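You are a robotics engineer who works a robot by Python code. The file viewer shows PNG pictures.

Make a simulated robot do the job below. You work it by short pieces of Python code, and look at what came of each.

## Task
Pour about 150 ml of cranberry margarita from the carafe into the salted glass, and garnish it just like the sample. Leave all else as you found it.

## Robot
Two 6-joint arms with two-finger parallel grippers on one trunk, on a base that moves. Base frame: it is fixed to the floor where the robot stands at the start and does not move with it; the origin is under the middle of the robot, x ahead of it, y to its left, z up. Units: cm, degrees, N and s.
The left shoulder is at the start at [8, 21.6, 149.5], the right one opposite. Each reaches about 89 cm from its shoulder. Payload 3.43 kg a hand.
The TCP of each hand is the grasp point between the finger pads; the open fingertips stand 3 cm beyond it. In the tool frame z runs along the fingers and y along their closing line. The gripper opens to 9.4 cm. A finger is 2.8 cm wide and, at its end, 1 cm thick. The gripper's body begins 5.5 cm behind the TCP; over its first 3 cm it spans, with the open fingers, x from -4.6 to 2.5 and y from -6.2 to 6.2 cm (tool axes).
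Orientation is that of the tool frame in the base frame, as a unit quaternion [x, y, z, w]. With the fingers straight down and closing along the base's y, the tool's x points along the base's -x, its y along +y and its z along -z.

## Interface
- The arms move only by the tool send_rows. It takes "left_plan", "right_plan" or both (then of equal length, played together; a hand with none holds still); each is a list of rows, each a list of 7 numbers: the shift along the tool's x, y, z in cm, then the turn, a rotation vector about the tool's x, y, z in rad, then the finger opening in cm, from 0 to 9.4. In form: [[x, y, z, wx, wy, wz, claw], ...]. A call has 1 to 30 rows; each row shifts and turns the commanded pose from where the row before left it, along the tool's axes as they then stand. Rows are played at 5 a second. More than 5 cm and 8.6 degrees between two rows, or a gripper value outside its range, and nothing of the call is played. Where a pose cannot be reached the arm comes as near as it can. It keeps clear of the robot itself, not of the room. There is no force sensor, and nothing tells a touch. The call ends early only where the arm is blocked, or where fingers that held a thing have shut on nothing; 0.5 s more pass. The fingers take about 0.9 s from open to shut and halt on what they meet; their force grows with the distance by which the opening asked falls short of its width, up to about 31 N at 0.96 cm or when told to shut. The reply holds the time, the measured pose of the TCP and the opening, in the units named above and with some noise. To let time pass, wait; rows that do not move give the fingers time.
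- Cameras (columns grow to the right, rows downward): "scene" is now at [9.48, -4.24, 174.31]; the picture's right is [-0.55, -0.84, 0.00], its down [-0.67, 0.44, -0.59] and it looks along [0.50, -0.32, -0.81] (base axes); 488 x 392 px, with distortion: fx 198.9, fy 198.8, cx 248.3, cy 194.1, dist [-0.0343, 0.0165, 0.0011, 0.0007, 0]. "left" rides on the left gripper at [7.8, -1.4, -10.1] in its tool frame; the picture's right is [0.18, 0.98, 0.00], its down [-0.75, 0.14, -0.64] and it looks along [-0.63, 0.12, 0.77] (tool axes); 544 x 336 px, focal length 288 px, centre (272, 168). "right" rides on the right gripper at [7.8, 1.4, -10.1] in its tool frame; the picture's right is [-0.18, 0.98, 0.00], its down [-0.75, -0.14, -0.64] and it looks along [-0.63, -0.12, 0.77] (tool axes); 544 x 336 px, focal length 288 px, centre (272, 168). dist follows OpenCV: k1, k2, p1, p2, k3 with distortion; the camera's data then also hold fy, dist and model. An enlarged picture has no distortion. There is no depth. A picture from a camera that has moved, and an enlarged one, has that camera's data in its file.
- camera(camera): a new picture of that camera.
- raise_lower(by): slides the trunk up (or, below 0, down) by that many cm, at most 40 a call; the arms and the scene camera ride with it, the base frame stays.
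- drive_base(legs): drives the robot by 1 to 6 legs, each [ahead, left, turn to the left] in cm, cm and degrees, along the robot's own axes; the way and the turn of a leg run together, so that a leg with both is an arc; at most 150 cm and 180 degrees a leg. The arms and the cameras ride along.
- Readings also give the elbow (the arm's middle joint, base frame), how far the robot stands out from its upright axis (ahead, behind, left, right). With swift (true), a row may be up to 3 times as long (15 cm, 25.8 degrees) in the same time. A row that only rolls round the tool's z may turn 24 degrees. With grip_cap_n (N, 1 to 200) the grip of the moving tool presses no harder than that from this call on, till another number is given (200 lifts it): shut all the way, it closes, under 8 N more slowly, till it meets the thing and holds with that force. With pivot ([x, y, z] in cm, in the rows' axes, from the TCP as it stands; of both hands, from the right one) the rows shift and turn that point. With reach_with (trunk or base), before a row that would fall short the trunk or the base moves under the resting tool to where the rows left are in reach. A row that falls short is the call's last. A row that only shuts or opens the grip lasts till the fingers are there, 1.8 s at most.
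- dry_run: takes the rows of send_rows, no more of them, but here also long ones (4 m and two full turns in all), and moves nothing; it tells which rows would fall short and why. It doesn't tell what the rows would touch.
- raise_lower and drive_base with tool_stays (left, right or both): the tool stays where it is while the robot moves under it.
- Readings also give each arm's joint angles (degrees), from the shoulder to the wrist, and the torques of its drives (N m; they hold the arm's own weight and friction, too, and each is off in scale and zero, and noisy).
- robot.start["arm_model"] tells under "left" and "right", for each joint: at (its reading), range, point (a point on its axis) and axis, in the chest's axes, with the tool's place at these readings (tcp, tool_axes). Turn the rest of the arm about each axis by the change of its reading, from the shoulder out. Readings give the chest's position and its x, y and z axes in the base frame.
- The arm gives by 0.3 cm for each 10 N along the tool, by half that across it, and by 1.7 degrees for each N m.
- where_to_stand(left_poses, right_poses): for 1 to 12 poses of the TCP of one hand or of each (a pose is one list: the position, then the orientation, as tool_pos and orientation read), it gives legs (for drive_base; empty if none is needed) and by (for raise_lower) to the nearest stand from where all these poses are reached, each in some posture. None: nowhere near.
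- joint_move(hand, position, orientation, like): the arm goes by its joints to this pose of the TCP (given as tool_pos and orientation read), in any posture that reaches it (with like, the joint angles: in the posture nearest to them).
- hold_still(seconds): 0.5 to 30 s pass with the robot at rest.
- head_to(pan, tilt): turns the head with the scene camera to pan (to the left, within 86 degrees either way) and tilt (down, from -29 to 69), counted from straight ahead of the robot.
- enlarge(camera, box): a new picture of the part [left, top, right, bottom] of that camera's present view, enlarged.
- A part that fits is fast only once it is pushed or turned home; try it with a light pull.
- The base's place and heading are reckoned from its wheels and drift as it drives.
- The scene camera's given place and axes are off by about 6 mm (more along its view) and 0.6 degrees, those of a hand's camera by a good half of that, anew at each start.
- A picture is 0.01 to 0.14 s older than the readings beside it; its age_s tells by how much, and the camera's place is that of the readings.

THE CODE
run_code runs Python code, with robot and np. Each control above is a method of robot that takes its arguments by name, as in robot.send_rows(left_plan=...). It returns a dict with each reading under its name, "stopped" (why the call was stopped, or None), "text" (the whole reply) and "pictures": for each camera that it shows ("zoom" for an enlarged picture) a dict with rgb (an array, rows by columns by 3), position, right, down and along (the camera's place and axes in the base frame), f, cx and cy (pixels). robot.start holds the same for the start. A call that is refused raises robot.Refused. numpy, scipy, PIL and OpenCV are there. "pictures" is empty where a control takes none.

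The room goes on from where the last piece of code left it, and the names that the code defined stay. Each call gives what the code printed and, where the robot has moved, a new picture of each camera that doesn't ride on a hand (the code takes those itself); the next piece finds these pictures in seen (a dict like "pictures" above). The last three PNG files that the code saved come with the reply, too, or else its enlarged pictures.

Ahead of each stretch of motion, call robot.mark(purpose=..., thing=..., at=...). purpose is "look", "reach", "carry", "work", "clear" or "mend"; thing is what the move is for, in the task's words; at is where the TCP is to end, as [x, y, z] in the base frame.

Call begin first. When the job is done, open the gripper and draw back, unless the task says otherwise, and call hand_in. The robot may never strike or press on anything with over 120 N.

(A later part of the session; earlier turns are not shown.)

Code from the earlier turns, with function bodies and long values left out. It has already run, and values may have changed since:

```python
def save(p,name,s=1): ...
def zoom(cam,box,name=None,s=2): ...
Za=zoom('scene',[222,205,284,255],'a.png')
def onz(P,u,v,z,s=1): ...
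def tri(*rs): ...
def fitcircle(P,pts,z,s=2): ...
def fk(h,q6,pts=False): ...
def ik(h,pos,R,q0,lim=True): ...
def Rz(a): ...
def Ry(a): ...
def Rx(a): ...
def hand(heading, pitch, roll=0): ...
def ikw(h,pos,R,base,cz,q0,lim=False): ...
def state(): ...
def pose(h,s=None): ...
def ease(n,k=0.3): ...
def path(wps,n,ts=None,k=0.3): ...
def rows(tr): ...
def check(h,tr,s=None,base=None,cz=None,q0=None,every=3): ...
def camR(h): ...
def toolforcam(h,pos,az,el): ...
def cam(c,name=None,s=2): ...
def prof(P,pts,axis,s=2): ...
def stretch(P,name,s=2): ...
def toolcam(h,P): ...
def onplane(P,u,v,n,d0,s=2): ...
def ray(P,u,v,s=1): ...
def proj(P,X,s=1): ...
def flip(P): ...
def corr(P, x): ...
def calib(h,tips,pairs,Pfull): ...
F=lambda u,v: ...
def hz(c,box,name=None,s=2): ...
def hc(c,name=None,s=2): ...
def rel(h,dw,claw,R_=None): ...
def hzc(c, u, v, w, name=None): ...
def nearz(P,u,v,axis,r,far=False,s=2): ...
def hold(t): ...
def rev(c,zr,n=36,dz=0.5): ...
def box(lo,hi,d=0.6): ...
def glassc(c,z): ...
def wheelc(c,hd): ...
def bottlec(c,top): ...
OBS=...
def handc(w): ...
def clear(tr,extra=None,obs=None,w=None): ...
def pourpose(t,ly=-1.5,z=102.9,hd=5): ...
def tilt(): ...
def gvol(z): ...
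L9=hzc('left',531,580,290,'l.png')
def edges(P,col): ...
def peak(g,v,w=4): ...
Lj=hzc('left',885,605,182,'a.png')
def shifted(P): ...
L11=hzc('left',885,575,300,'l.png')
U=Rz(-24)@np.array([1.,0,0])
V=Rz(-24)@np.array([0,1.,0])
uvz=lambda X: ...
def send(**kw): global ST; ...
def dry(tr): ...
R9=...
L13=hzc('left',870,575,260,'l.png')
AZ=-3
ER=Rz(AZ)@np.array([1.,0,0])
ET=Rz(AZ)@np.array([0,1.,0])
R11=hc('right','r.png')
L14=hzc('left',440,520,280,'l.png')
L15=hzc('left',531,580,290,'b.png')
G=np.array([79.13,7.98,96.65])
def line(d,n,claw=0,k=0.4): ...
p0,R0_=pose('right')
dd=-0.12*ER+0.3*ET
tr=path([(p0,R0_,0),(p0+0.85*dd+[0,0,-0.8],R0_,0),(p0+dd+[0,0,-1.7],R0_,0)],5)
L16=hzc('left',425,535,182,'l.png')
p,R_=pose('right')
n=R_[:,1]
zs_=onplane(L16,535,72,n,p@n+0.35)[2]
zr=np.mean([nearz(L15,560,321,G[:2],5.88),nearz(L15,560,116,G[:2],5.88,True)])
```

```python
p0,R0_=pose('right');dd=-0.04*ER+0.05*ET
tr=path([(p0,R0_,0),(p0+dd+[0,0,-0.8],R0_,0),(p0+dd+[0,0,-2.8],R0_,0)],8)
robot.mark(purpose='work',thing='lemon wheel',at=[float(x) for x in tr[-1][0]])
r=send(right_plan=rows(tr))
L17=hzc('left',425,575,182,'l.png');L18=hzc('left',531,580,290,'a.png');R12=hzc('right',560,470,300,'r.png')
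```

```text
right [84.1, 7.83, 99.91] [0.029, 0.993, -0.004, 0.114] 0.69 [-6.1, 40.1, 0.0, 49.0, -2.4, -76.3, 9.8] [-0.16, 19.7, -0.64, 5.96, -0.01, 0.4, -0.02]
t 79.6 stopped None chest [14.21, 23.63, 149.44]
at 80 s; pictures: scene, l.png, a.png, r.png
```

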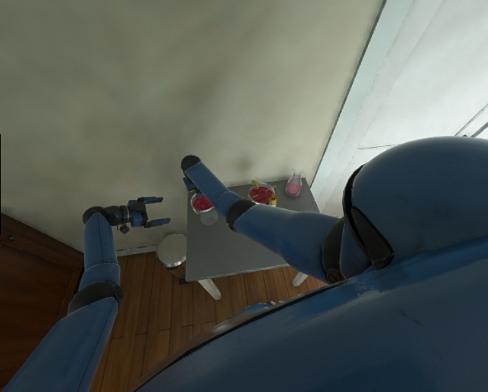

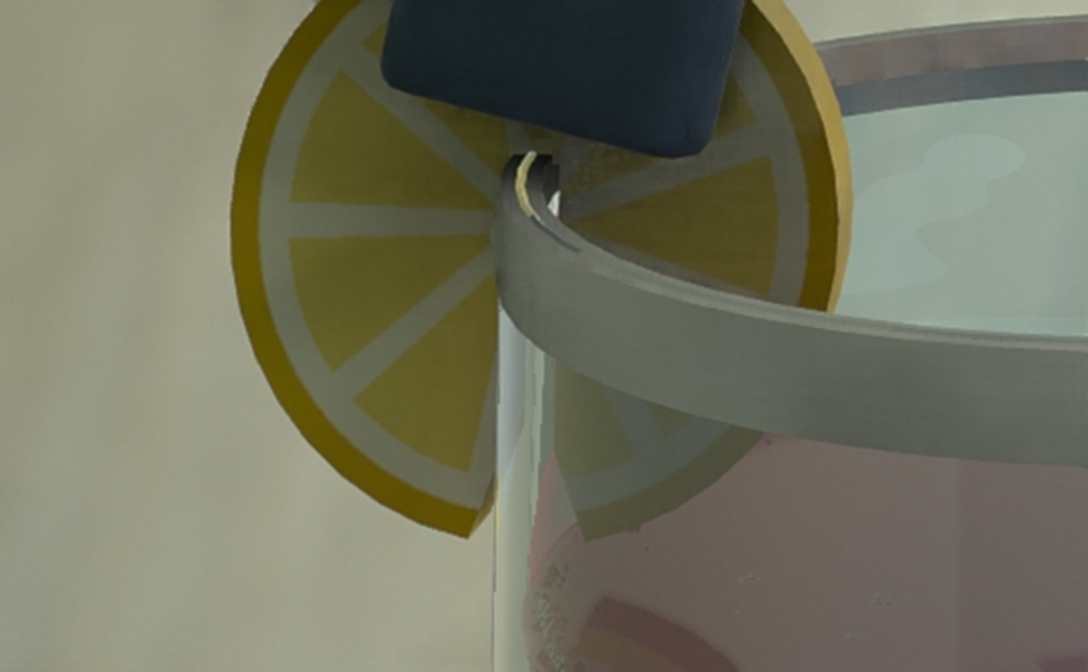

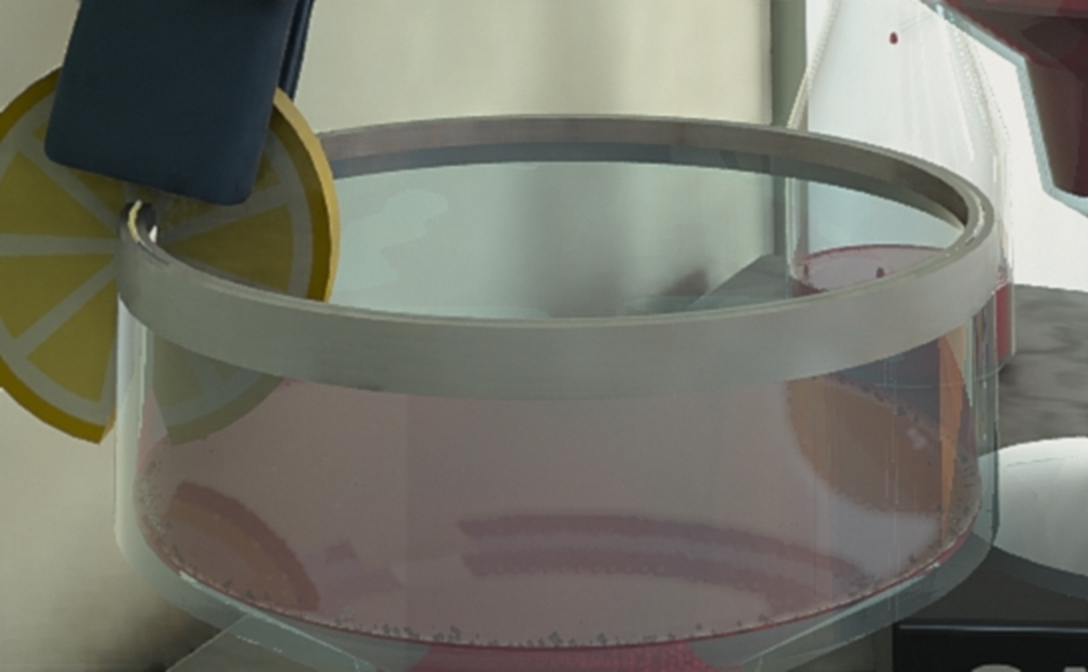

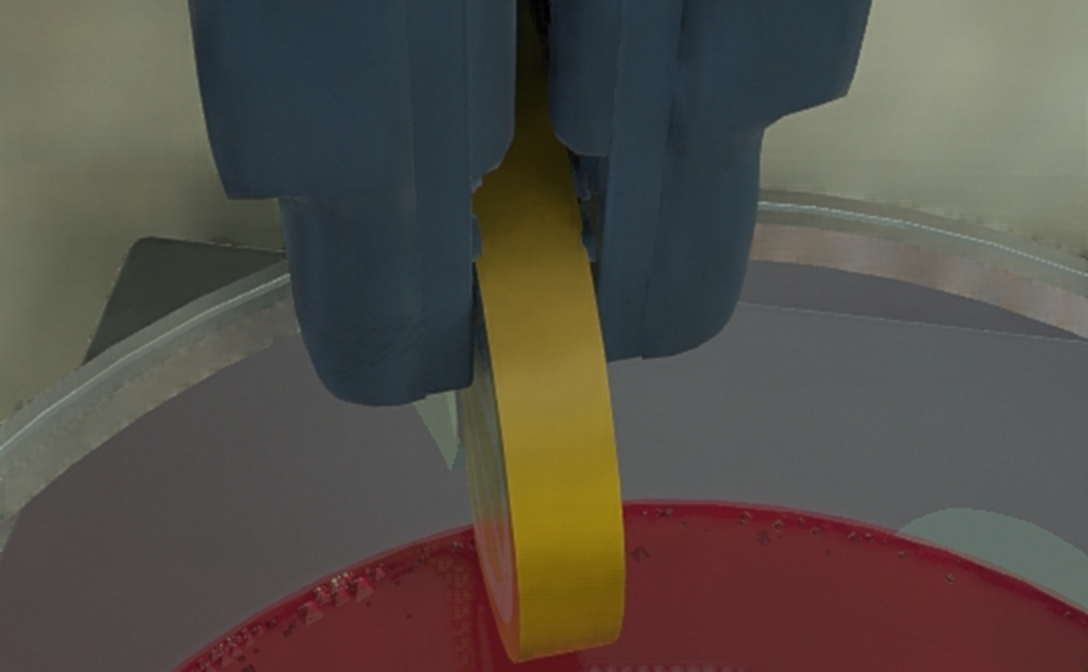

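```python
ref=uvz(onz(Za,176,462,85.25,2))-[51.54,1.25,85.25];print(ref, uvz(onz(Za,713,379,85.25,2))-ref)
for z in (82.3,82.8):
    for uv in [(229,669),(488,632),(745,596),(297,660),(652,606)]: print(z,uv,uvz(onz(Za,*uv,z,2))-ref)
for uv,v in [((833,497),0.9),((688,212),-15.1),((765,362),-5.7),((749,335),-7.15)]: print(uv,uvz(onplane(Lj,*uv,V,v)))
print('lime',uvz(onplane(L13,606,385,V,-5.9)),uvz(onplane(L13,372,330,V,-5.9)),uvz(onz(R9,962,198,85.1,2)))
print('bottle',[uvz(onplane(L11,*uv,V,-12.4)) for uv in [(283,45),(342,45),(276,180),(383,180),(280,295),(290,375)]])
```

```text
[ 0.62 -0.54  0.  ] [ 51.65 -15.78  85.25]
82.3 (229, 669) [45.85  0.45 82.3 ]
82.3 (488, 632) [45.75 -7.6  82.3 ]
82.3 (745, 596) [ 45.62 -15.7   82.3 ]
82.3 (297, 660) [45.8  -1.64 82.3 ]
82.3 (652, 606) [ 45.76 -12.77  82.3 ]
82.8 (229, 669) [45.65  0.45 82.8 ]
82.8 (488, 632) [45.55 -7.55 82.8 ]
82.8 (745, 596) [ 45.43 -15.61  82.8 ]
82.8 (297, 660) [45.6  -1.63 82.8 ]
82.8 (652, 606) [ 45.57 -12.7   82.8 ]
(833, 497) [45.82  0.9  82.77]
(688, 212) [ 45.46 -15.1   82.76]
(765, 362) [45.67 -5.7  82.78]
(749, 335) [45.68 -7.15 82.79]
lime [49.11 -5.9  84.5 ] [54.43 -5.9  85.25] [51.39 -5.56 85.1 ]
bottle [array([ 55.53, -12.4 ,  92.78]), array([ 53.73, -12.4 ,  92.88]), array([ 55.99, -12.4 ,  88.3 ]), array([ 52.75, -12.4 ,  88.57]), array([ 56.06, -12.4 ,  84.56]), array([ 55.89, -12.4 ,  82.01])]
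at 80 s; pictures: none, as the robot has not moved
```

```python
OBS['wheel']=wheelc(G+5.9*ER+[0,0,-0.55],AZ)
OBS['lime']=wheelc(51.6*U-5.95*V+[0,0,84.6],-24);OBS['rackbottle']=bottlec((54.4*U-12.4*V)[:2],92.9)
pl,Rl=pose('left');OBS['left']=handc(9.4)@Rl.T+pl
PK=45.62*U-7.4*V+[0,0,85.0];RK=hand(65,90)
p0,R0_=pose('right')
tr=path([(p0,R0_,2.3),(p0+[-0.3,0,3.5],R0_,2.3),(np.array([72,5,107]),hand(-8,78)@Rz(-18),2.3),(np.array([51,-5,103]),hand(-15,81)@Rz(-55),2.3),(np.array([40.5,-20,95]),hand(-24,88)@Rz(-83),2.3),(PK+[0,0,5.8]-0.3*U,RK,2.3)],24)
check('right',tr,every=2);clear(tr[3:]);dry(tr)
```

```text
right 24 rows; max step 4.29 4.4
0 tcp [84.1  7.8 99.9] q [ -6.  39.  50.  -2. -77.  10.] 0.0 el [ 48.   5. 124.] wr [ 79.   8. 120.] cam [ 74.3   9.8 108. ]
2 tcp [ 84.    7.9 101.9] q [ -6.  39.  55.  -2. -81.  10.] 0.0 el [ 48.   5. 124.] wr [ 79.   8. 122.] cam [ 74.2   9.8 110. ]
4 tcp [ 82.2   7.5 105.9] q [ -6.  36.  68.  -2. -91.   6.] 0.0 el [ 46.   5. 122.] wr [ 78.   8. 126.] cam [ 72.4   9.1 114. ]
6 tcp [ 76.    6.  107.3] q [  -5.   26.   87.   -3. -101.   -2.] 0.0 el [ 41.   4. 118.] wr [ 72.   7. 127.] cam [ 66.1   6.8 115.5]
8 tcp [ 67.9   3.8 106.6] q [  -3.   13.  105.   -2. -107.  -12.] 0.0 el [ 34.   3. 115.] wr [ 64.   4. 127.] cam [ 58.2   3.5 114.9]
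10 tcp [ 61.2   1.5 105.6] q [  -0.    3.  116.   -2. -109.  -24.] 0.0 el [ 28.   2. 114.] wr [ 58.   2. 126.] cam [ 51.8   0.  114.2]
12 tcp [ 55.6  -1.4 104.5] q [   5.   -5.  123.   -1. -108.  -37.] 0.0 el [ 23.   2. 113.] wr [ 52.  -1. 125.] cam [ 46.7  -4.  113.3]
14 tcp [ 50.8  -5.2 102.9] q [  14.  -12.  127.   -0. -106.  -55.] 0.0 el [ 18.   3. 113.] wr [ 48.  -4. 123.] cam [ 42.5  -8.8 112. ]
16 tcp [ 46.4 -10.2 100.7] q [  28.  -15.  126.    2. -104.  -75.] 0.0 el [ 17.   5. 114.] wr [ 44. -10. 121.] cam [ 39.  -14.7 110.2]
18 tcp [ 42.7 -15.8  97.8] q [  42.  -15.  120.    2. -102.  -96.] 0.0 el [ 18.   6. 113.] wr [ 41. -15. 118.] cam [ 36.3 -21.1 107.6]
20 tcp [ 40.2 -20.7  94.4] q [  52.  -11.  111.    1.  -98. -112.] 0.0 el [ 20.   5. 113.] wr [ 40. -20. 115.] cam [ 34.8 -26.7 104.5]
22 tcp [ 38.8 -24.   91.8] q [  58.   -8.  103.    0.  -95. -121.] 0.0 el [ 22.   3. 113.] wr [ 39. -24. 112.] cam [ 34.  -30.4 101.9]
24 tcp [ 38.4 -25.2  90.8] q [  59.   -6.  100.   -0.  -94. -124.] 0.0 el [ 22.   2. 113.] wr [ 38. -25. 111.] cam [ 33.8 -31.7 100.9]
{'glass': (4.6, 0), 'sample': (6.5, 13), 'rackbottle': (5.1, 21), 'carafe': (25.8, 21), 'lime': (2.6, 21), 'wheel': (2.7, 0), 'left': (10.9, 0)}
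every row is in reach
at 80 s; pictures: scene
```

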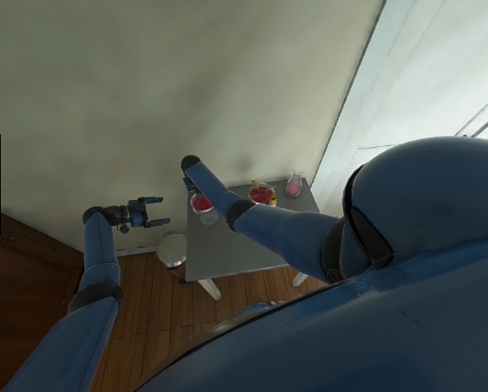

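```python
tr=path([(p0,R0_,2.3),(p0+[-0.3,0,3.5],R0_,2.3),(np.array([72,5,107]),hand(-8,78)@Rz(-18),2.3),(np.array([52,-5.5,104]),hand(-15,83)@Rz(-55),2.3),(np.array([42,-20.5,96.5]),hand(-24,90)@Rz(-83),2.3),(PK+[0,0,5.8]-0.1*U,RK,2.3)],24)
clear(tr[3:])
if dry(tr):
    robot.mark(purpose='clear',thing='lemon wheel',at=[float(x) for x in p0+[-0.3,0,3.5]])
    r=send(right_plan=[[0,0,0,0,0,0,2.3]])
    L19=hzc('left',425,575,182)
    robot.mark(purpose='reach',thing='cranberry pick',at=[float(x) for x in PK])
    r=send(right_plan=rows(tr))
    R13=hc('right','r.png');L20=hzc('left',905,575,260,'l.png');L21=hzc('left',510,570,340,'a.png')
```

```text
{'glass': (4.6, 0), 'sample': (4.8, 13), 'rackbottle': (4.9, 21), 'carafe': (25.3, 18), 'lime': (2.5, 21), 'wheel': (2.7, 0), 'left': (10.9, 0)}
every row is in reach
right [84.14, 7.82, 99.86] [0.029, 0.994, -0.003, 0.11] 2.28 [-6.0, 40.6, 0.0, 48.2, -2.1, -76.2, 9.6] [-0.14, 20.37, -0.64, 6.59, -0.02, 0.23, -0.04]
t 80.4 stopped None chest [14.21, 23.63, 149.43]
right [38.62, -25.42, 90.89] [-0.536, 0.844, 0.001, 0.0] 2.28 [58.6, -5.6, 0.0, 99.3, -0.1, -93.8, -123.6] [-0.55, 6.99, -0.69, 6.81, -0.1, 0.05, 0.01]
t 85.5 stopped None chest [14.18, 23.62, 149.43]
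at 86 s; pictures: scene, r.png, l.png, a.png
```

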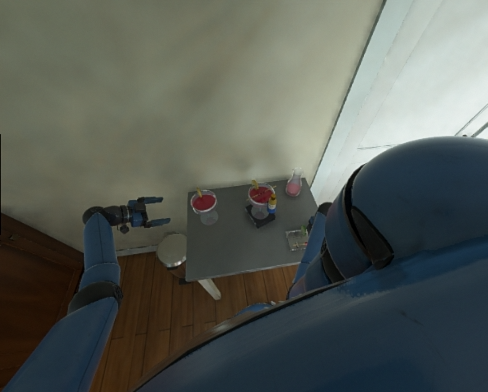

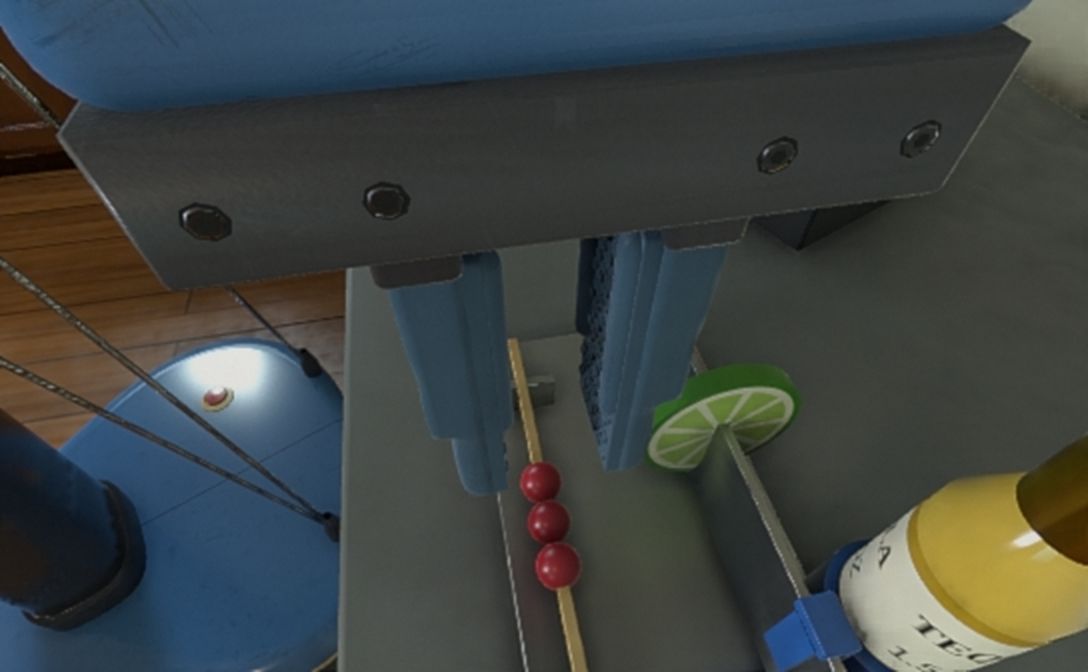

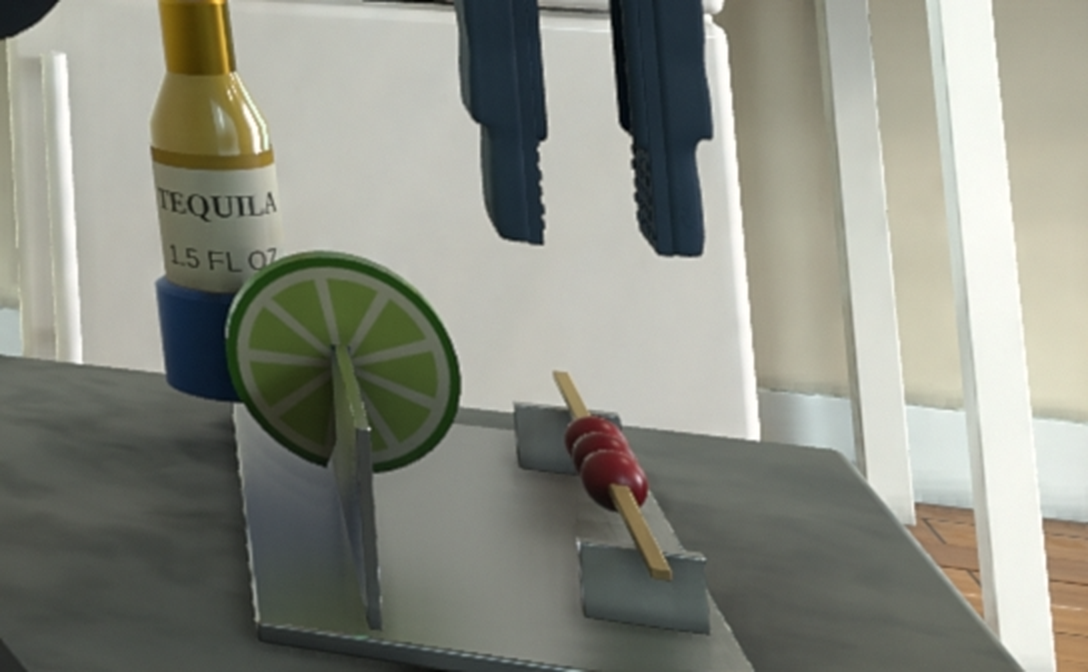

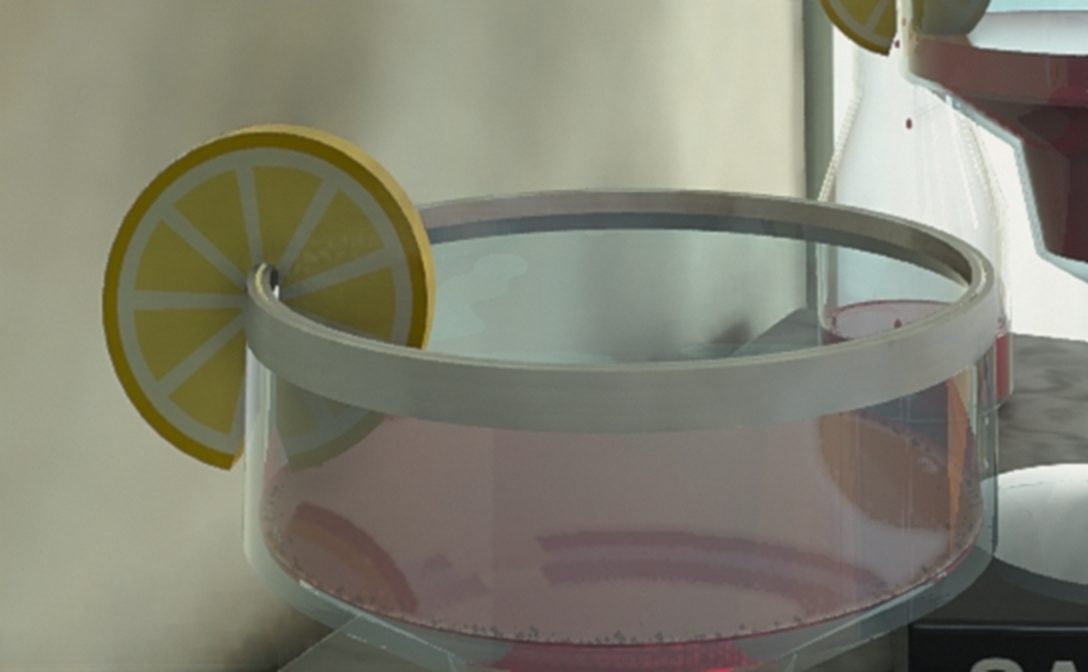

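```python
p,R_=pose('right');print('tip',uvz(p+R_@[0,0,3]))
for uv in [(544,245),(658,255)]: print('tip seen',uvz(onplane(L20,*uv,V,p@V+1.4)))
for z in (82.5,82.8):
    for uv in [(513,340),(540,482),(548,521),(557,566),(579,668)]: print(z,uv,uvz(onz(R13,*uv,z,2)))
print('rail',[uvz(onz(R13,*uv,85.1,2)) for uv in [(724,428),(803,592)]])
Ri=hzc('right',900,560,380,'a.png')
```

```text
tip [45.62 -7.51 87.89]
tip seen [46.99 -6.11 88.08]
tip seen [44.55 -6.11 88.08]
82.5 (513, 340) [45.88  0.34 82.5 ]
82.5 (540, 482) [45.7  -6.03 82.5 ]
82.5 (548, 521) [45.68 -7.42 82.5 ]
82.5 (557, 566) [45.65 -8.88 82.5 ]
82.5 (579, 668) [ 45.63 -11.72  82.5 ]
82.8 (513, 340) [45.85  0.1  82.8 ]
82.8 (540, 482) [45.67 -6.17 82.8 ]
82.8 (548, 521) [45.65 -7.54 82.8 ]
82.8 (557, 566) [45.62 -8.97 82.8 ]
82.8 (579, 668) [ 45.61 -11.76  82.8 ]
rail [array([51.46, -6.67, 85.1 ]), array([ 51.49, -11.65,  85.1 ])]
at 86 s; pictures: a.png
```

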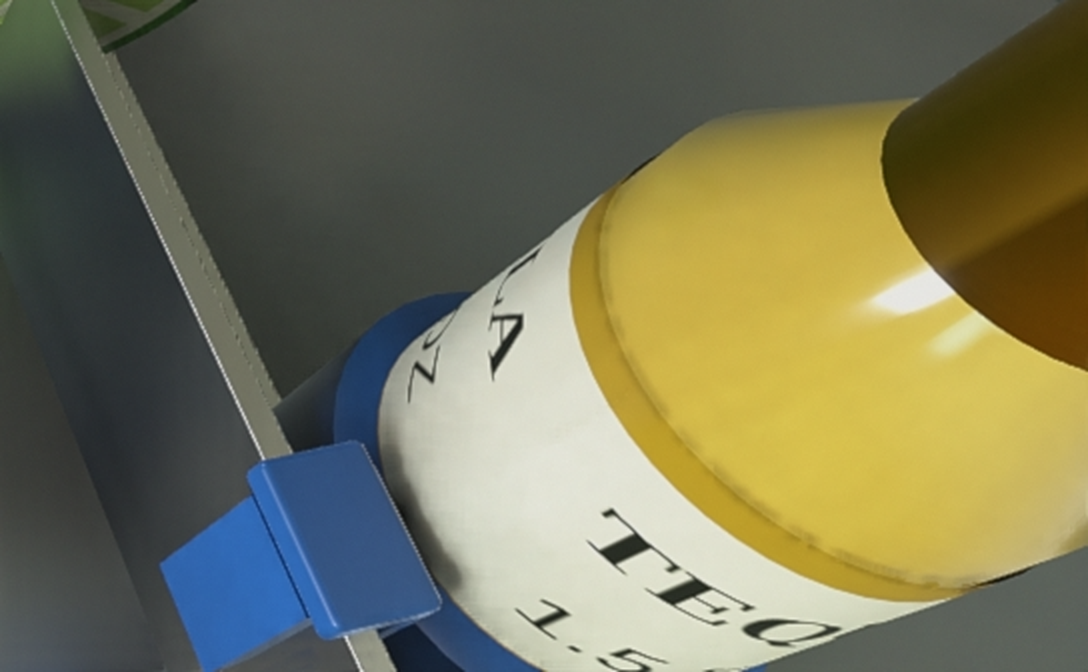

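```python
tr=line(0.05*V+[0,0,-5.85],7,2.3)
r=send(right_plan=rows(tr))
r=send(right_plan=[[0,0,0,0,0,0,0]],grip_cap_n=6)
PKG=pose('right')
R14=hzc('right',560,450,500,'r.png');L22=hzc('left',905,600,200,'l.png')
```

```text
right [38.78, -25.41, 85.21] [-0.536, 0.844, 0.0, 0.0] 2.28 [58.5, -4.3, 0.0, 87.7, -0.1, -83.3, -123.4] [-0.1, 6.69, -0.6, 6.26, -0.03, 0.06, -0.04]
t 87.2 stopped None chest [14.19, 23.62, 149.43]
right [38.77, -25.37, 85.21] [-0.536, 0.844, 0.0, 0.0] 1.42 [58.5, -4.4, 0.0, 87.7, -0.1, -83.4, -123.4] [-0.16, 6.89, -0.69, 6.15, -0.01, -0.03, -0.04]
t 88.3 stopped None chest [14.2, 23.62, 149.43]
at 88 s; pictures: scene, r.png, l.png
```

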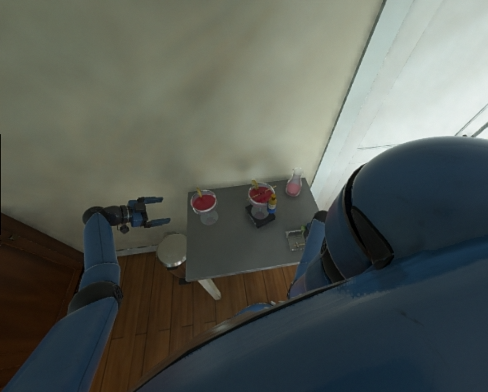

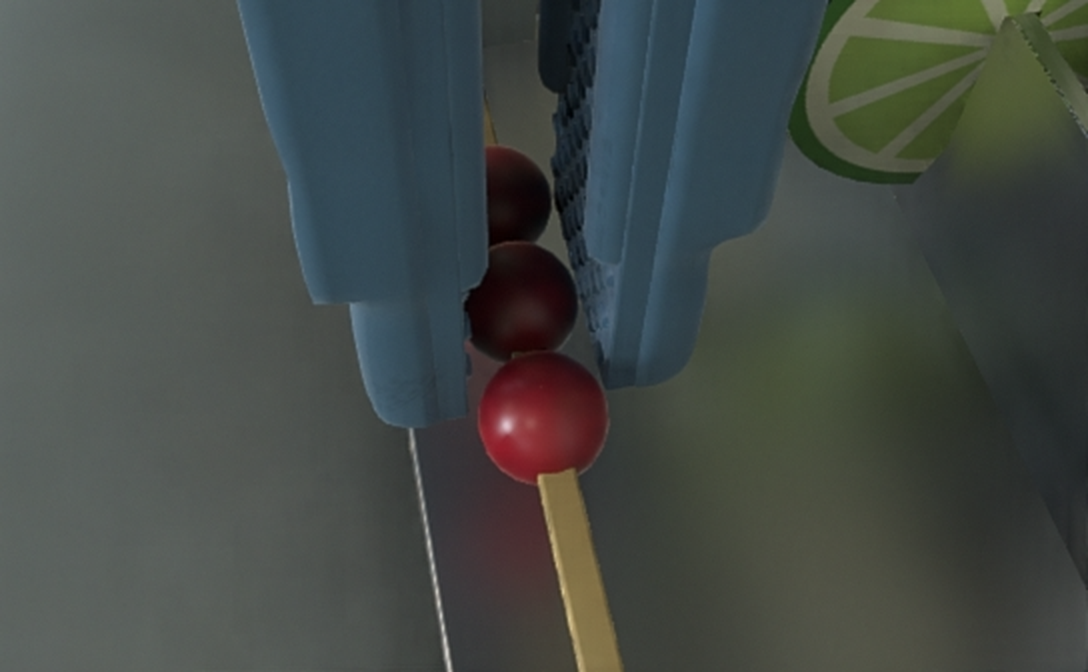

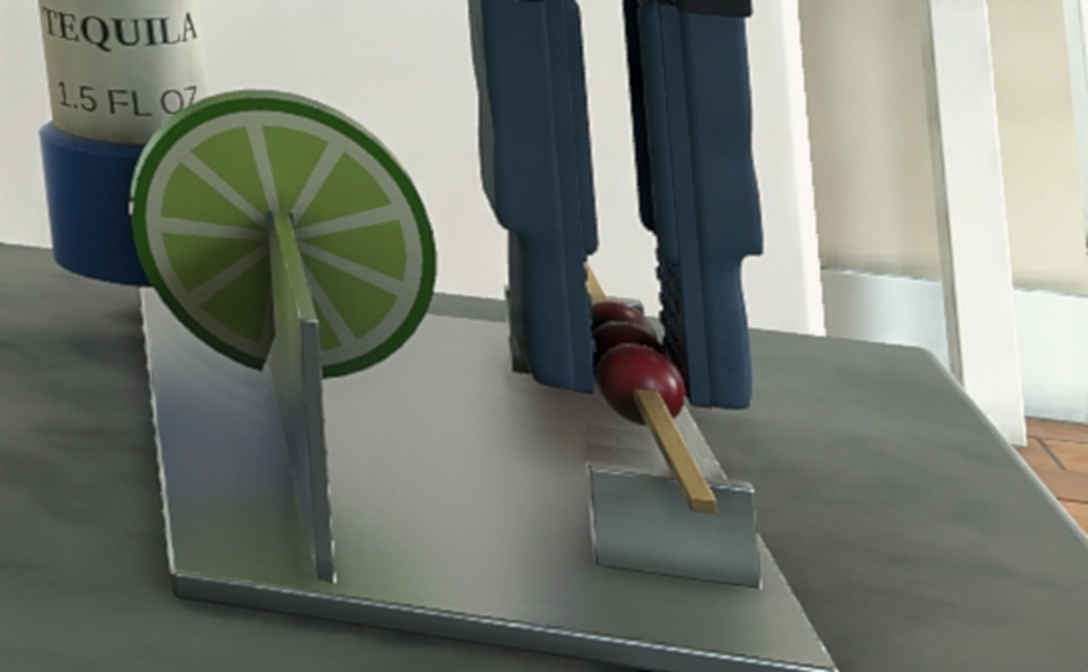

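```python
p0,R0_=pose('right');RKP=hand(87,90);pK=np.array([G[0]-0.03,G[1],99.3])
pkc=np.linspace([-8,0,2.65],[8,0,2.65],33)
tr=path([(p0,R0_,0),(p0+[0,0,6]-0.2*U,R0_,0),(np.array([41.5,-19.5,97.5]),hand(-24,90)@Rz(-90),0),(np.array([51,-5,104]),hand(-15,84)@Rz(-85),0),(np.array([70,5.5,105.5]),hand(-8,87)@Rz(-90),0),(pK+[-1.2,0,3.4],RKP,0),(pK+[0,0,1.4],RKP,0)],26)
check('right',tr,every=3);clear(tr[3:],pkc,w=1.42)
```

```text
right 26 rows; max step 3.64 1.8
0 tcp [ 38.8 -25.4  85.2] q [  59.   -4.   88.   -0.  -83. -124.] 0.0 el [ 23.   1. 113.] wr [ 39. -25. 106.] cam [ 34.2 -31.8  95.3]
3 tcp [ 38.5 -25.6  88.5] q [  59.   -5.   95.   -0.  -89. -124.] 0.0 el [ 22.   2. 113.] wr [ 39. -26. 109.] cam [ 33.9 -32.1  98.6]
6 tcp [ 40.  -22.4  95.4] q [  54.   -8.  110.   -0. -102. -119.] 0.0 el [ 21.   3. 113.] wr [ 40. -22. 116.] cam [ 35.5 -28.9 105.5]
9 tcp [ 44.4 -14.1 100.5] q [  37.  -12.  123.    1. -109. -104.] 0.0 el [ 19.   5. 113.] wr [ 44. -14. 121.] cam [ 39.7 -20.7 110.5]
12 tcp [ 49.5  -6.6 103.5] q [  18.  -11.  127.    0. -111.  -87.] 0.0 el [ 19.   3. 113.] wr [ 48.  -6. 124.] cam [ 44.6 -13.2 113.4]
15 tcp [ 56.4  -0.9 105. ] q [   4.   -1.  120.   -1. -114.  -79.] 0.0 el [ 25.   2. 113.] wr [ 55.  -0. 125.] cam [ 52.   -7.8 114.9]
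18 tcp [ 64.8   3.4 105.5] q [  -2.   12.  105.   -1. -113.  -77.] 0.0 el [ 34.   2. 115.] wr [ 64.   4. 126.] cam [ 61.4  -3.9 115.5]
21 tcp [ 73.6   6.9 105.2] q [  -6.   27.   82.   -0. -107.  -79.] 0.0 el [ 42.   4. 119.] wr [ 73.   7. 126.] cam [ 71.1  -0.7 115.3]
24 tcp [ 78.4   8.  102. ] q [ -6.  37.  60.   0. -97. -81.] 0.0 el [ 47.   5. 123.] wr [ 78.   8. 122.] cam [ 76.6   0.3 112.1]
26 tcp [ 79.1   8.  100.7] q [ -6.  38.  55.   0. -93. -81.] 0.0 el [ 47.   5. 123.] wr [ 79.   8. 121.] cam [ 77.3   0.3 110.8]
{'glass': (1.5, 23), 'sample': (4.9, 15), 'rackbottle': (3.7, 0), 'carafe': (25.3, 0), 'lime': (1.8, 0), 'wheel': (2.0, 23), 'left': (9.1, 19)}
at 88 s; pictures: none, as the robot has not moved
```

```python
tr=path([(p0,R0_,0),(p0+[0,0,6]-0.2*U,R0_,0),(np.array([41.5,-19.5,97]),hand(-24,90)@Rz(-90),0),(np.array([51,-5,102.8]),hand(-15,84)@Rz(-85),0),(np.array([69,5.5,103.8]),hand(-8,86)@Rz(-90),0),(pK+[-1.4,0,3.0],RKP,0),(pK+[0,0,1.3],RKP,0)],26)
clear(tr[3:],pkc,w=1.42)
if dry(tr):
    robot.mark(purpose='carry',thing='cranberry pick',at=[float(x) for x in pK])
    r=send(right_plan=rows(tr))
    R15=hc('right','r.png');L23=hzc('left',510,570,340,'l.png');Z13=zoom('scene',[175,175,235,223],'a.png')
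```

```text
{'glass': (1.4, 23), 'sample': (4.6, 16), 'rackbottle': (3.7, 0), 'carafe': (25.3, 0), 'lime': (1.8, 0), 'wheel': (1.9, 23), 'left': (9.1, 19)}
every row is in reach
right [79.02, 8.06, 100.19] [-0.69, 0.724, 0.003, -0.003] 1.42 [-6.2, 38.6, 0.0, 53.4, 0.1, -92.3, -81.1] [0.02, 19.14, -0.64, 6.63, -0.01, -0.03, -0.07]
t 93.9 stopped None chest [14.21, 23.64, 149.43]
at 94 s; pictures: scene, r.png, l.png, a.png
```

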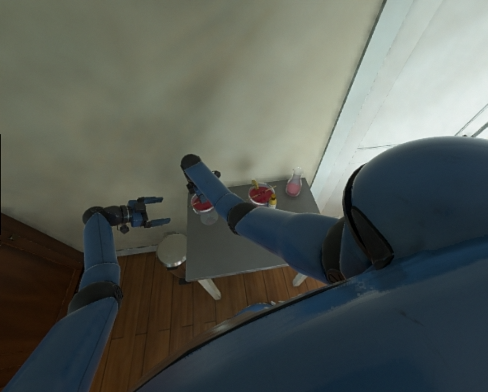

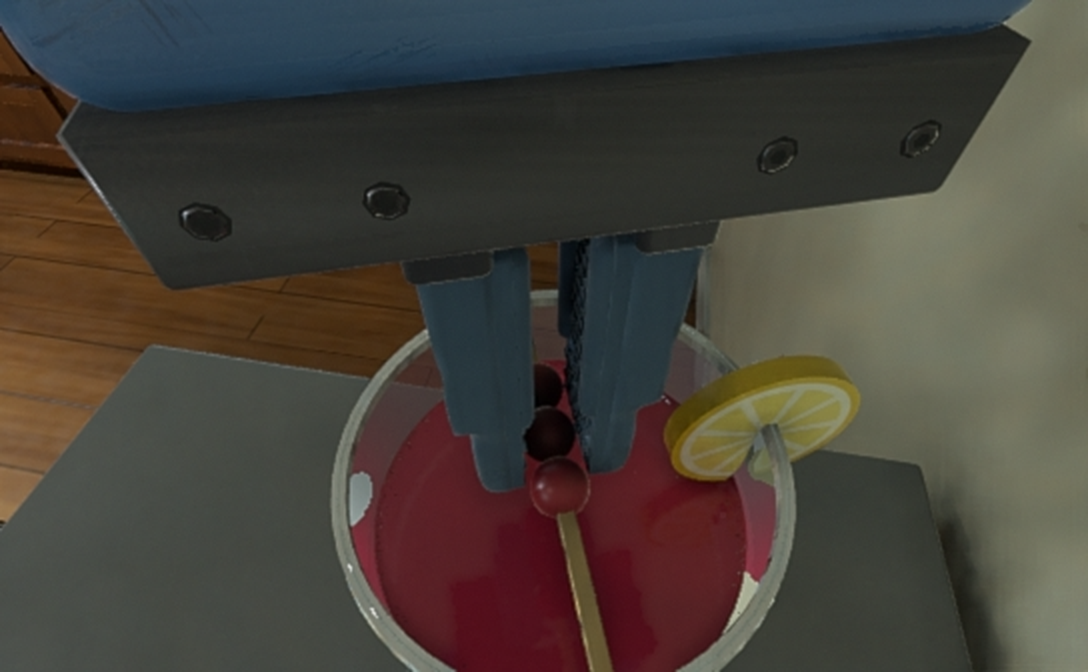

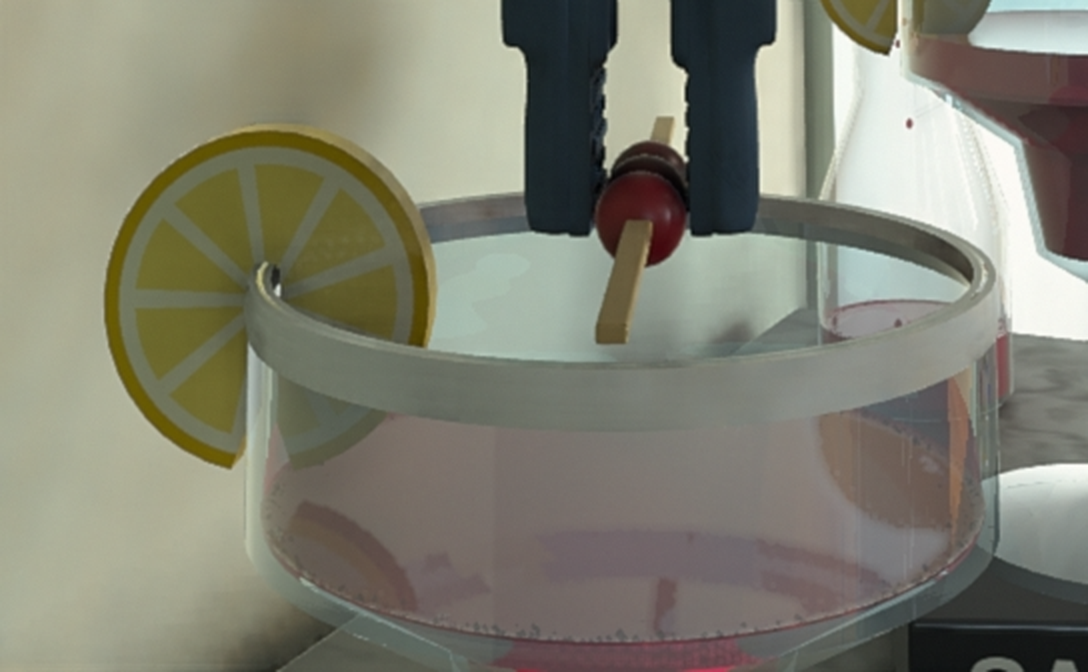

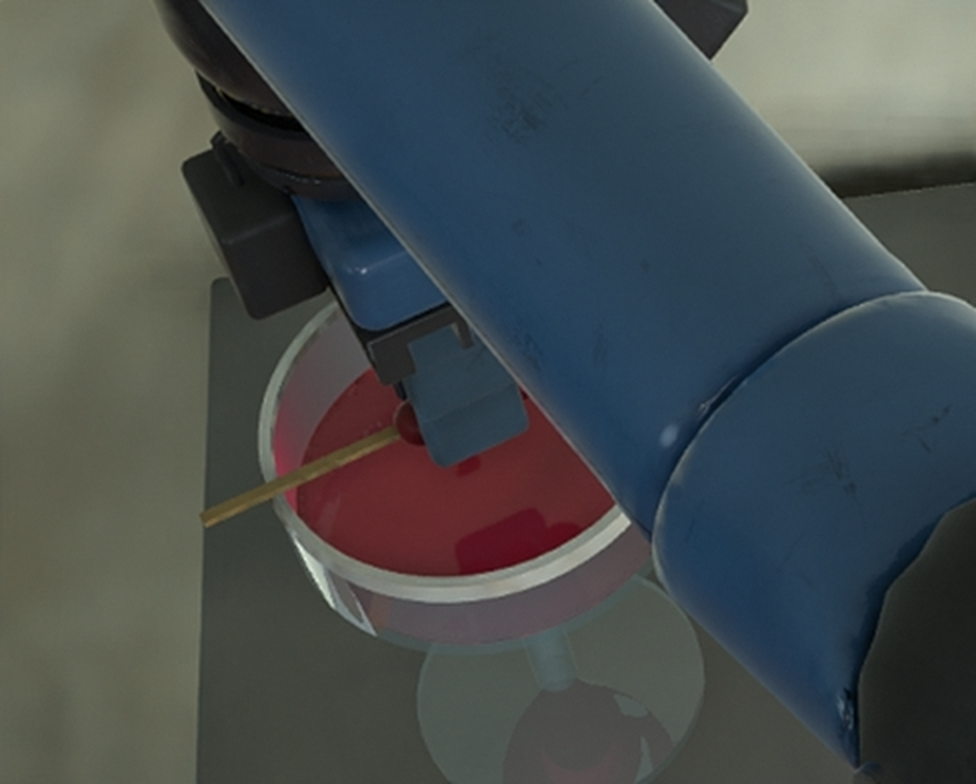

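```python
p,R_=pose('right')
print('near end bottom',onplane(L23,611,343,[0,1,0],p[1]+7.95),'near end top',onplane(L23,611,322,[0,1,0],p[1]+7.95),'far end top',onplane(L23,664,117,[0,1,0],p[1]-7.95),'berry',onplane(L23,641,218,[0,1,0],p[1]+1.45))
print(prof(L23,[(244,300),(1002,300)],G[:2]),nearz(L23,622,367,G[:2],5.88),nearz(L21,622,190,G[:2],5.88,True))
for z in (96.3,96.5,96.7): print(z,fitcircle(R15,[(410,668),(360,608),(335,540),(333,470),(360,394),(420,333),(545,290),(690,327),(735,365),(795,520),(778,590),(745,645)],z))
```

```text
near end bottom [79.21 16.01 97.59] near end top [79.21 16.01 97.83] far end top [78.52  0.11 97.72] berry [78.91  9.51 97.68]
[[ 6.08 96.41]
 [-5.94 96.32]] 96.70335734403544 96.67336506420355
96.3 (array([79.2 ,  8.02]), np.float64(6.05), 0.023)
96.5 (array([79.17,  7.92]), np.float64(5.96), 0.023)
96.7 (array([79.14,  7.81]), np.float64(5.87), 0.023)
at 94 s; pictures: none, as the robot has not moved
```

```python
p0,R0_=pose('right');dd=np.array([0.25,-0.05,0])
tr=path([(p0,R0_,0),(p0+0.8*dd+[0,0,-0.35],R0_,0),(p0+dd+[0,0,-0.85],R0_,0)],4)
r=send(right_plan=rows(tr))
L24=hzc('left',531,555,200,'l.png')
```

```text
right [79.25, 8.21, 99.47] [-0.69, 0.724, 0.003, -0.003] 1.42 [-6.1, 39.4, 0.0, 50.4, 0.1, -90.1, -81.2] [0.07, 19.94, -0.61, 6.49, -0.01, -0.04, -0.07]
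t 95.1 stopped None chest [14.2, 23.63, 149.43]
at 95 s; pictures: scene, l.png
```

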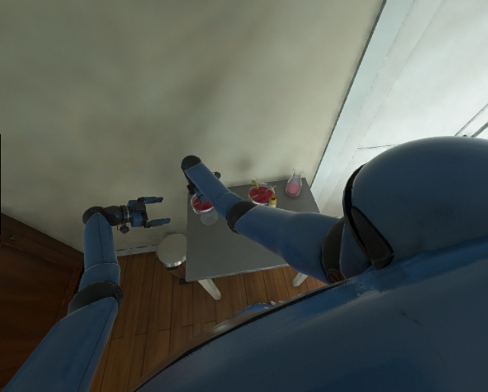

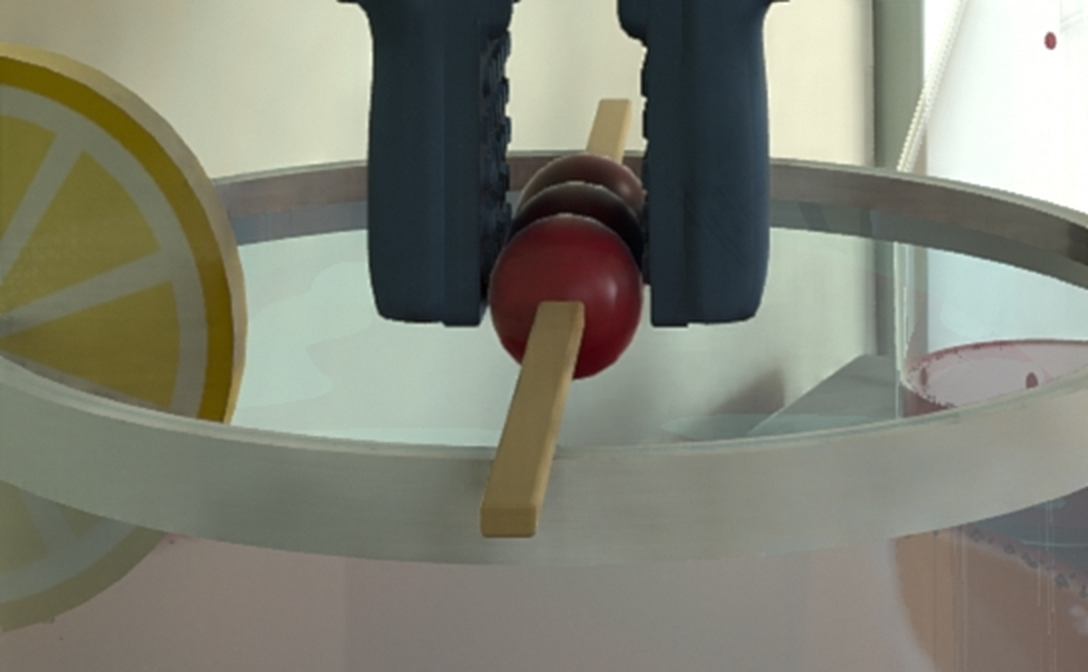

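```python
p,R_=pose('right')
print('near end bottom',onplane(L24,508,536,[0,1,0],p[1]+7.95),'far end top',onplane(L24,615,99,[0,1,0],p[1]-7.95),nearz(L24,600,452,G[:2],5.88))
OBS['pick']=np.linspace(G-8*ET,G+8*ET,33)+[0,0,.3]
PB=53.85*U-12.4*V+[0,0,89.1];RB=hand(66.2,90)
p0,R0_=pose('right')
tr=path([(p0,R0_,2.2),(p0+[-0.2,0,2.6],R0_,2.2),(np.array([69,5.5,103.8]),hand(-8,86)@Rz(-90),3),(np.array([50.5,-6,103]),hand(-15,84)@Rz(-85),4),(np.array([44.5,-22,102]),hand(-24,90)@Rz(-90),5),(PB+[0,1.5,10],RB,5.0),(PB+[0,0,7.3],RB,5.0)],24)
check('right',tr,every=3);clear(tr[3:]);dry(tr)
```

```text
near end bottom [79.45 16.16 96.83] far end top [78.74  0.26 96.94] 96.73063559667229
right 24 rows; max step 4.13 2.0
0 tcp [79.2  8.2 99.5] q [ -6.  39.  50.   0. -90. -81.] 0.0 el [ 48.   5. 124.] wr [ 79.   8. 120.] cam [ 77.6   0.5 109.6]
3 tcp [ 78.7   8.2 102.9] q [ -6.  37.  60.   0. -97. -81.] 0.0 el [ 47.   5. 123.] wr [ 79.   8. 123.] cam [ 76.9   0.4 113. ]
6 tcp [ 71.    6.1 104.1] q [  -5.   21.   89.   -1. -107.  -78.] 0.0 el [ 39.   4. 117.] wr [ 70.   6. 125.] cam [ 68.   -1.4 114.1]
9 tcp [ 60.3   2.  103. ] q [  -0.    4.  111.   -1. -110.  -77.] 0.0 el [ 28.   2. 114.] wr [ 59.   2. 123.] cam [ 56.4  -5.2 112.9]
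12 tcp [ 52.5  -3.7 103. ] q [  10.   -8.  124.   -0. -110.  -82.] 0.0 el [ 21.   2. 113.] wr [ 51.  -3. 123.] cam [ 47.8 -10.4 112.9]
15 tcp [ 47.2 -11.5 102.7] q [  29.  -11.  126.    1. -111.  -97.] 0.0 el [ 19.   4. 113.] wr [ 46. -11. 123.] cam [ 42.4 -18.1 112.7]
18 tcp [ 44.5 -22.2 102. ] q [  47.   -2.  116.   -0. -114. -113.] 0.0 el [ 24.   0. 113.] wr [ 44. -22. 122.] cam [ 40.  -28.8 112.1]
21 tcp [ 44.1 -31.4  99.5] q [  57.    8.   99.   -0. -107. -123.] 0.0 el [ 27.  -5. 114.] wr [ 44. -31. 120.] cam [ 39.7 -37.9 109.6]
24 tcp [ 44.2 -33.2  96.4] q [  58.   10.   92.   -0. -101. -124.] 0.0 el [ 27.  -6. 114.] wr [ 44. -33. 117.] cam [ 39.7 -39.8 106.5]
{'glass': (4.4, 0), 'sample': (5.1, 11), 'rackbottle': (1.2, 21), 'carafe': (17.8, 21), 'lime': (8.0, 21), 'wheel': (3.0, 0), 'left': (11.0, 0), 'pick': (3.0, 0)}
every row is in reach
at 95 s; pictures: scene
```

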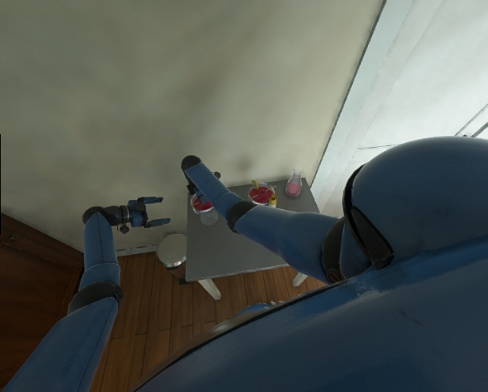

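```python
tr=path([(p0,R0_,2.2),(p0+[-0.2,0,2.6],R0_,2.2),(np.array([69,5.5,103.5]),hand(-8,86)@Rz(-90),3),(np.array([50.5,-6,102.3]),hand(-15,84)@Rz(-85),4),(np.array([44.5,-22,101]),hand(-24,90)@Rz(-90),5),(PB+[0,1.5,9.7],RB,5.2),(PB+[0,0,7.3]+0.2*U,RB,5.2)],24)
if dry(tr):
    robot.mark(purpose='clear',thing='cranberry pick',at=[float(x) for x in p0+[-0.2,0,2.6]])
    r=send(right_plan=[[0,0,0,0,0,0,2.2]])
    robot.mark(purpose='reach',thing='clip-on tequila bottle',at=[float(x) for x in PB])
    r=send(right_plan=rows(tr))
    R16=hc('right','r.png');L25=hzc('left',840,540,280,'l.png');L26=hzc('left',510,570,340,'a.png')
```

```text
every row is in reach
right [79.2, 8.04, 99.49] [-0.69, 0.724, 0.003, -0.003] 2.22 [-6.1, 39.5, 0.0, 50.4, 0.1, -90.2, -81.2] [-0.14, 19.57, -0.58, 6.4, 0.01, -0.04, -0.04]
t 95.9 stopped None chest [14.21, 23.63, 149.43]
right [44.11, -33.4, 96.49] [-0.547, 0.837, 0.001, 0.003] 5.28 [58.0, 10.2, 0.0, 90.7, 0.3, -101.0, -124.3] [0.18, 12.06, -0.59, 6.6, -0.07, 0.06, -0.07]
t 101.1 stopped None chest [14.19, 23.61, 149.43]
at 101 s; pictures: scene, r.png, l.png, a.png
```

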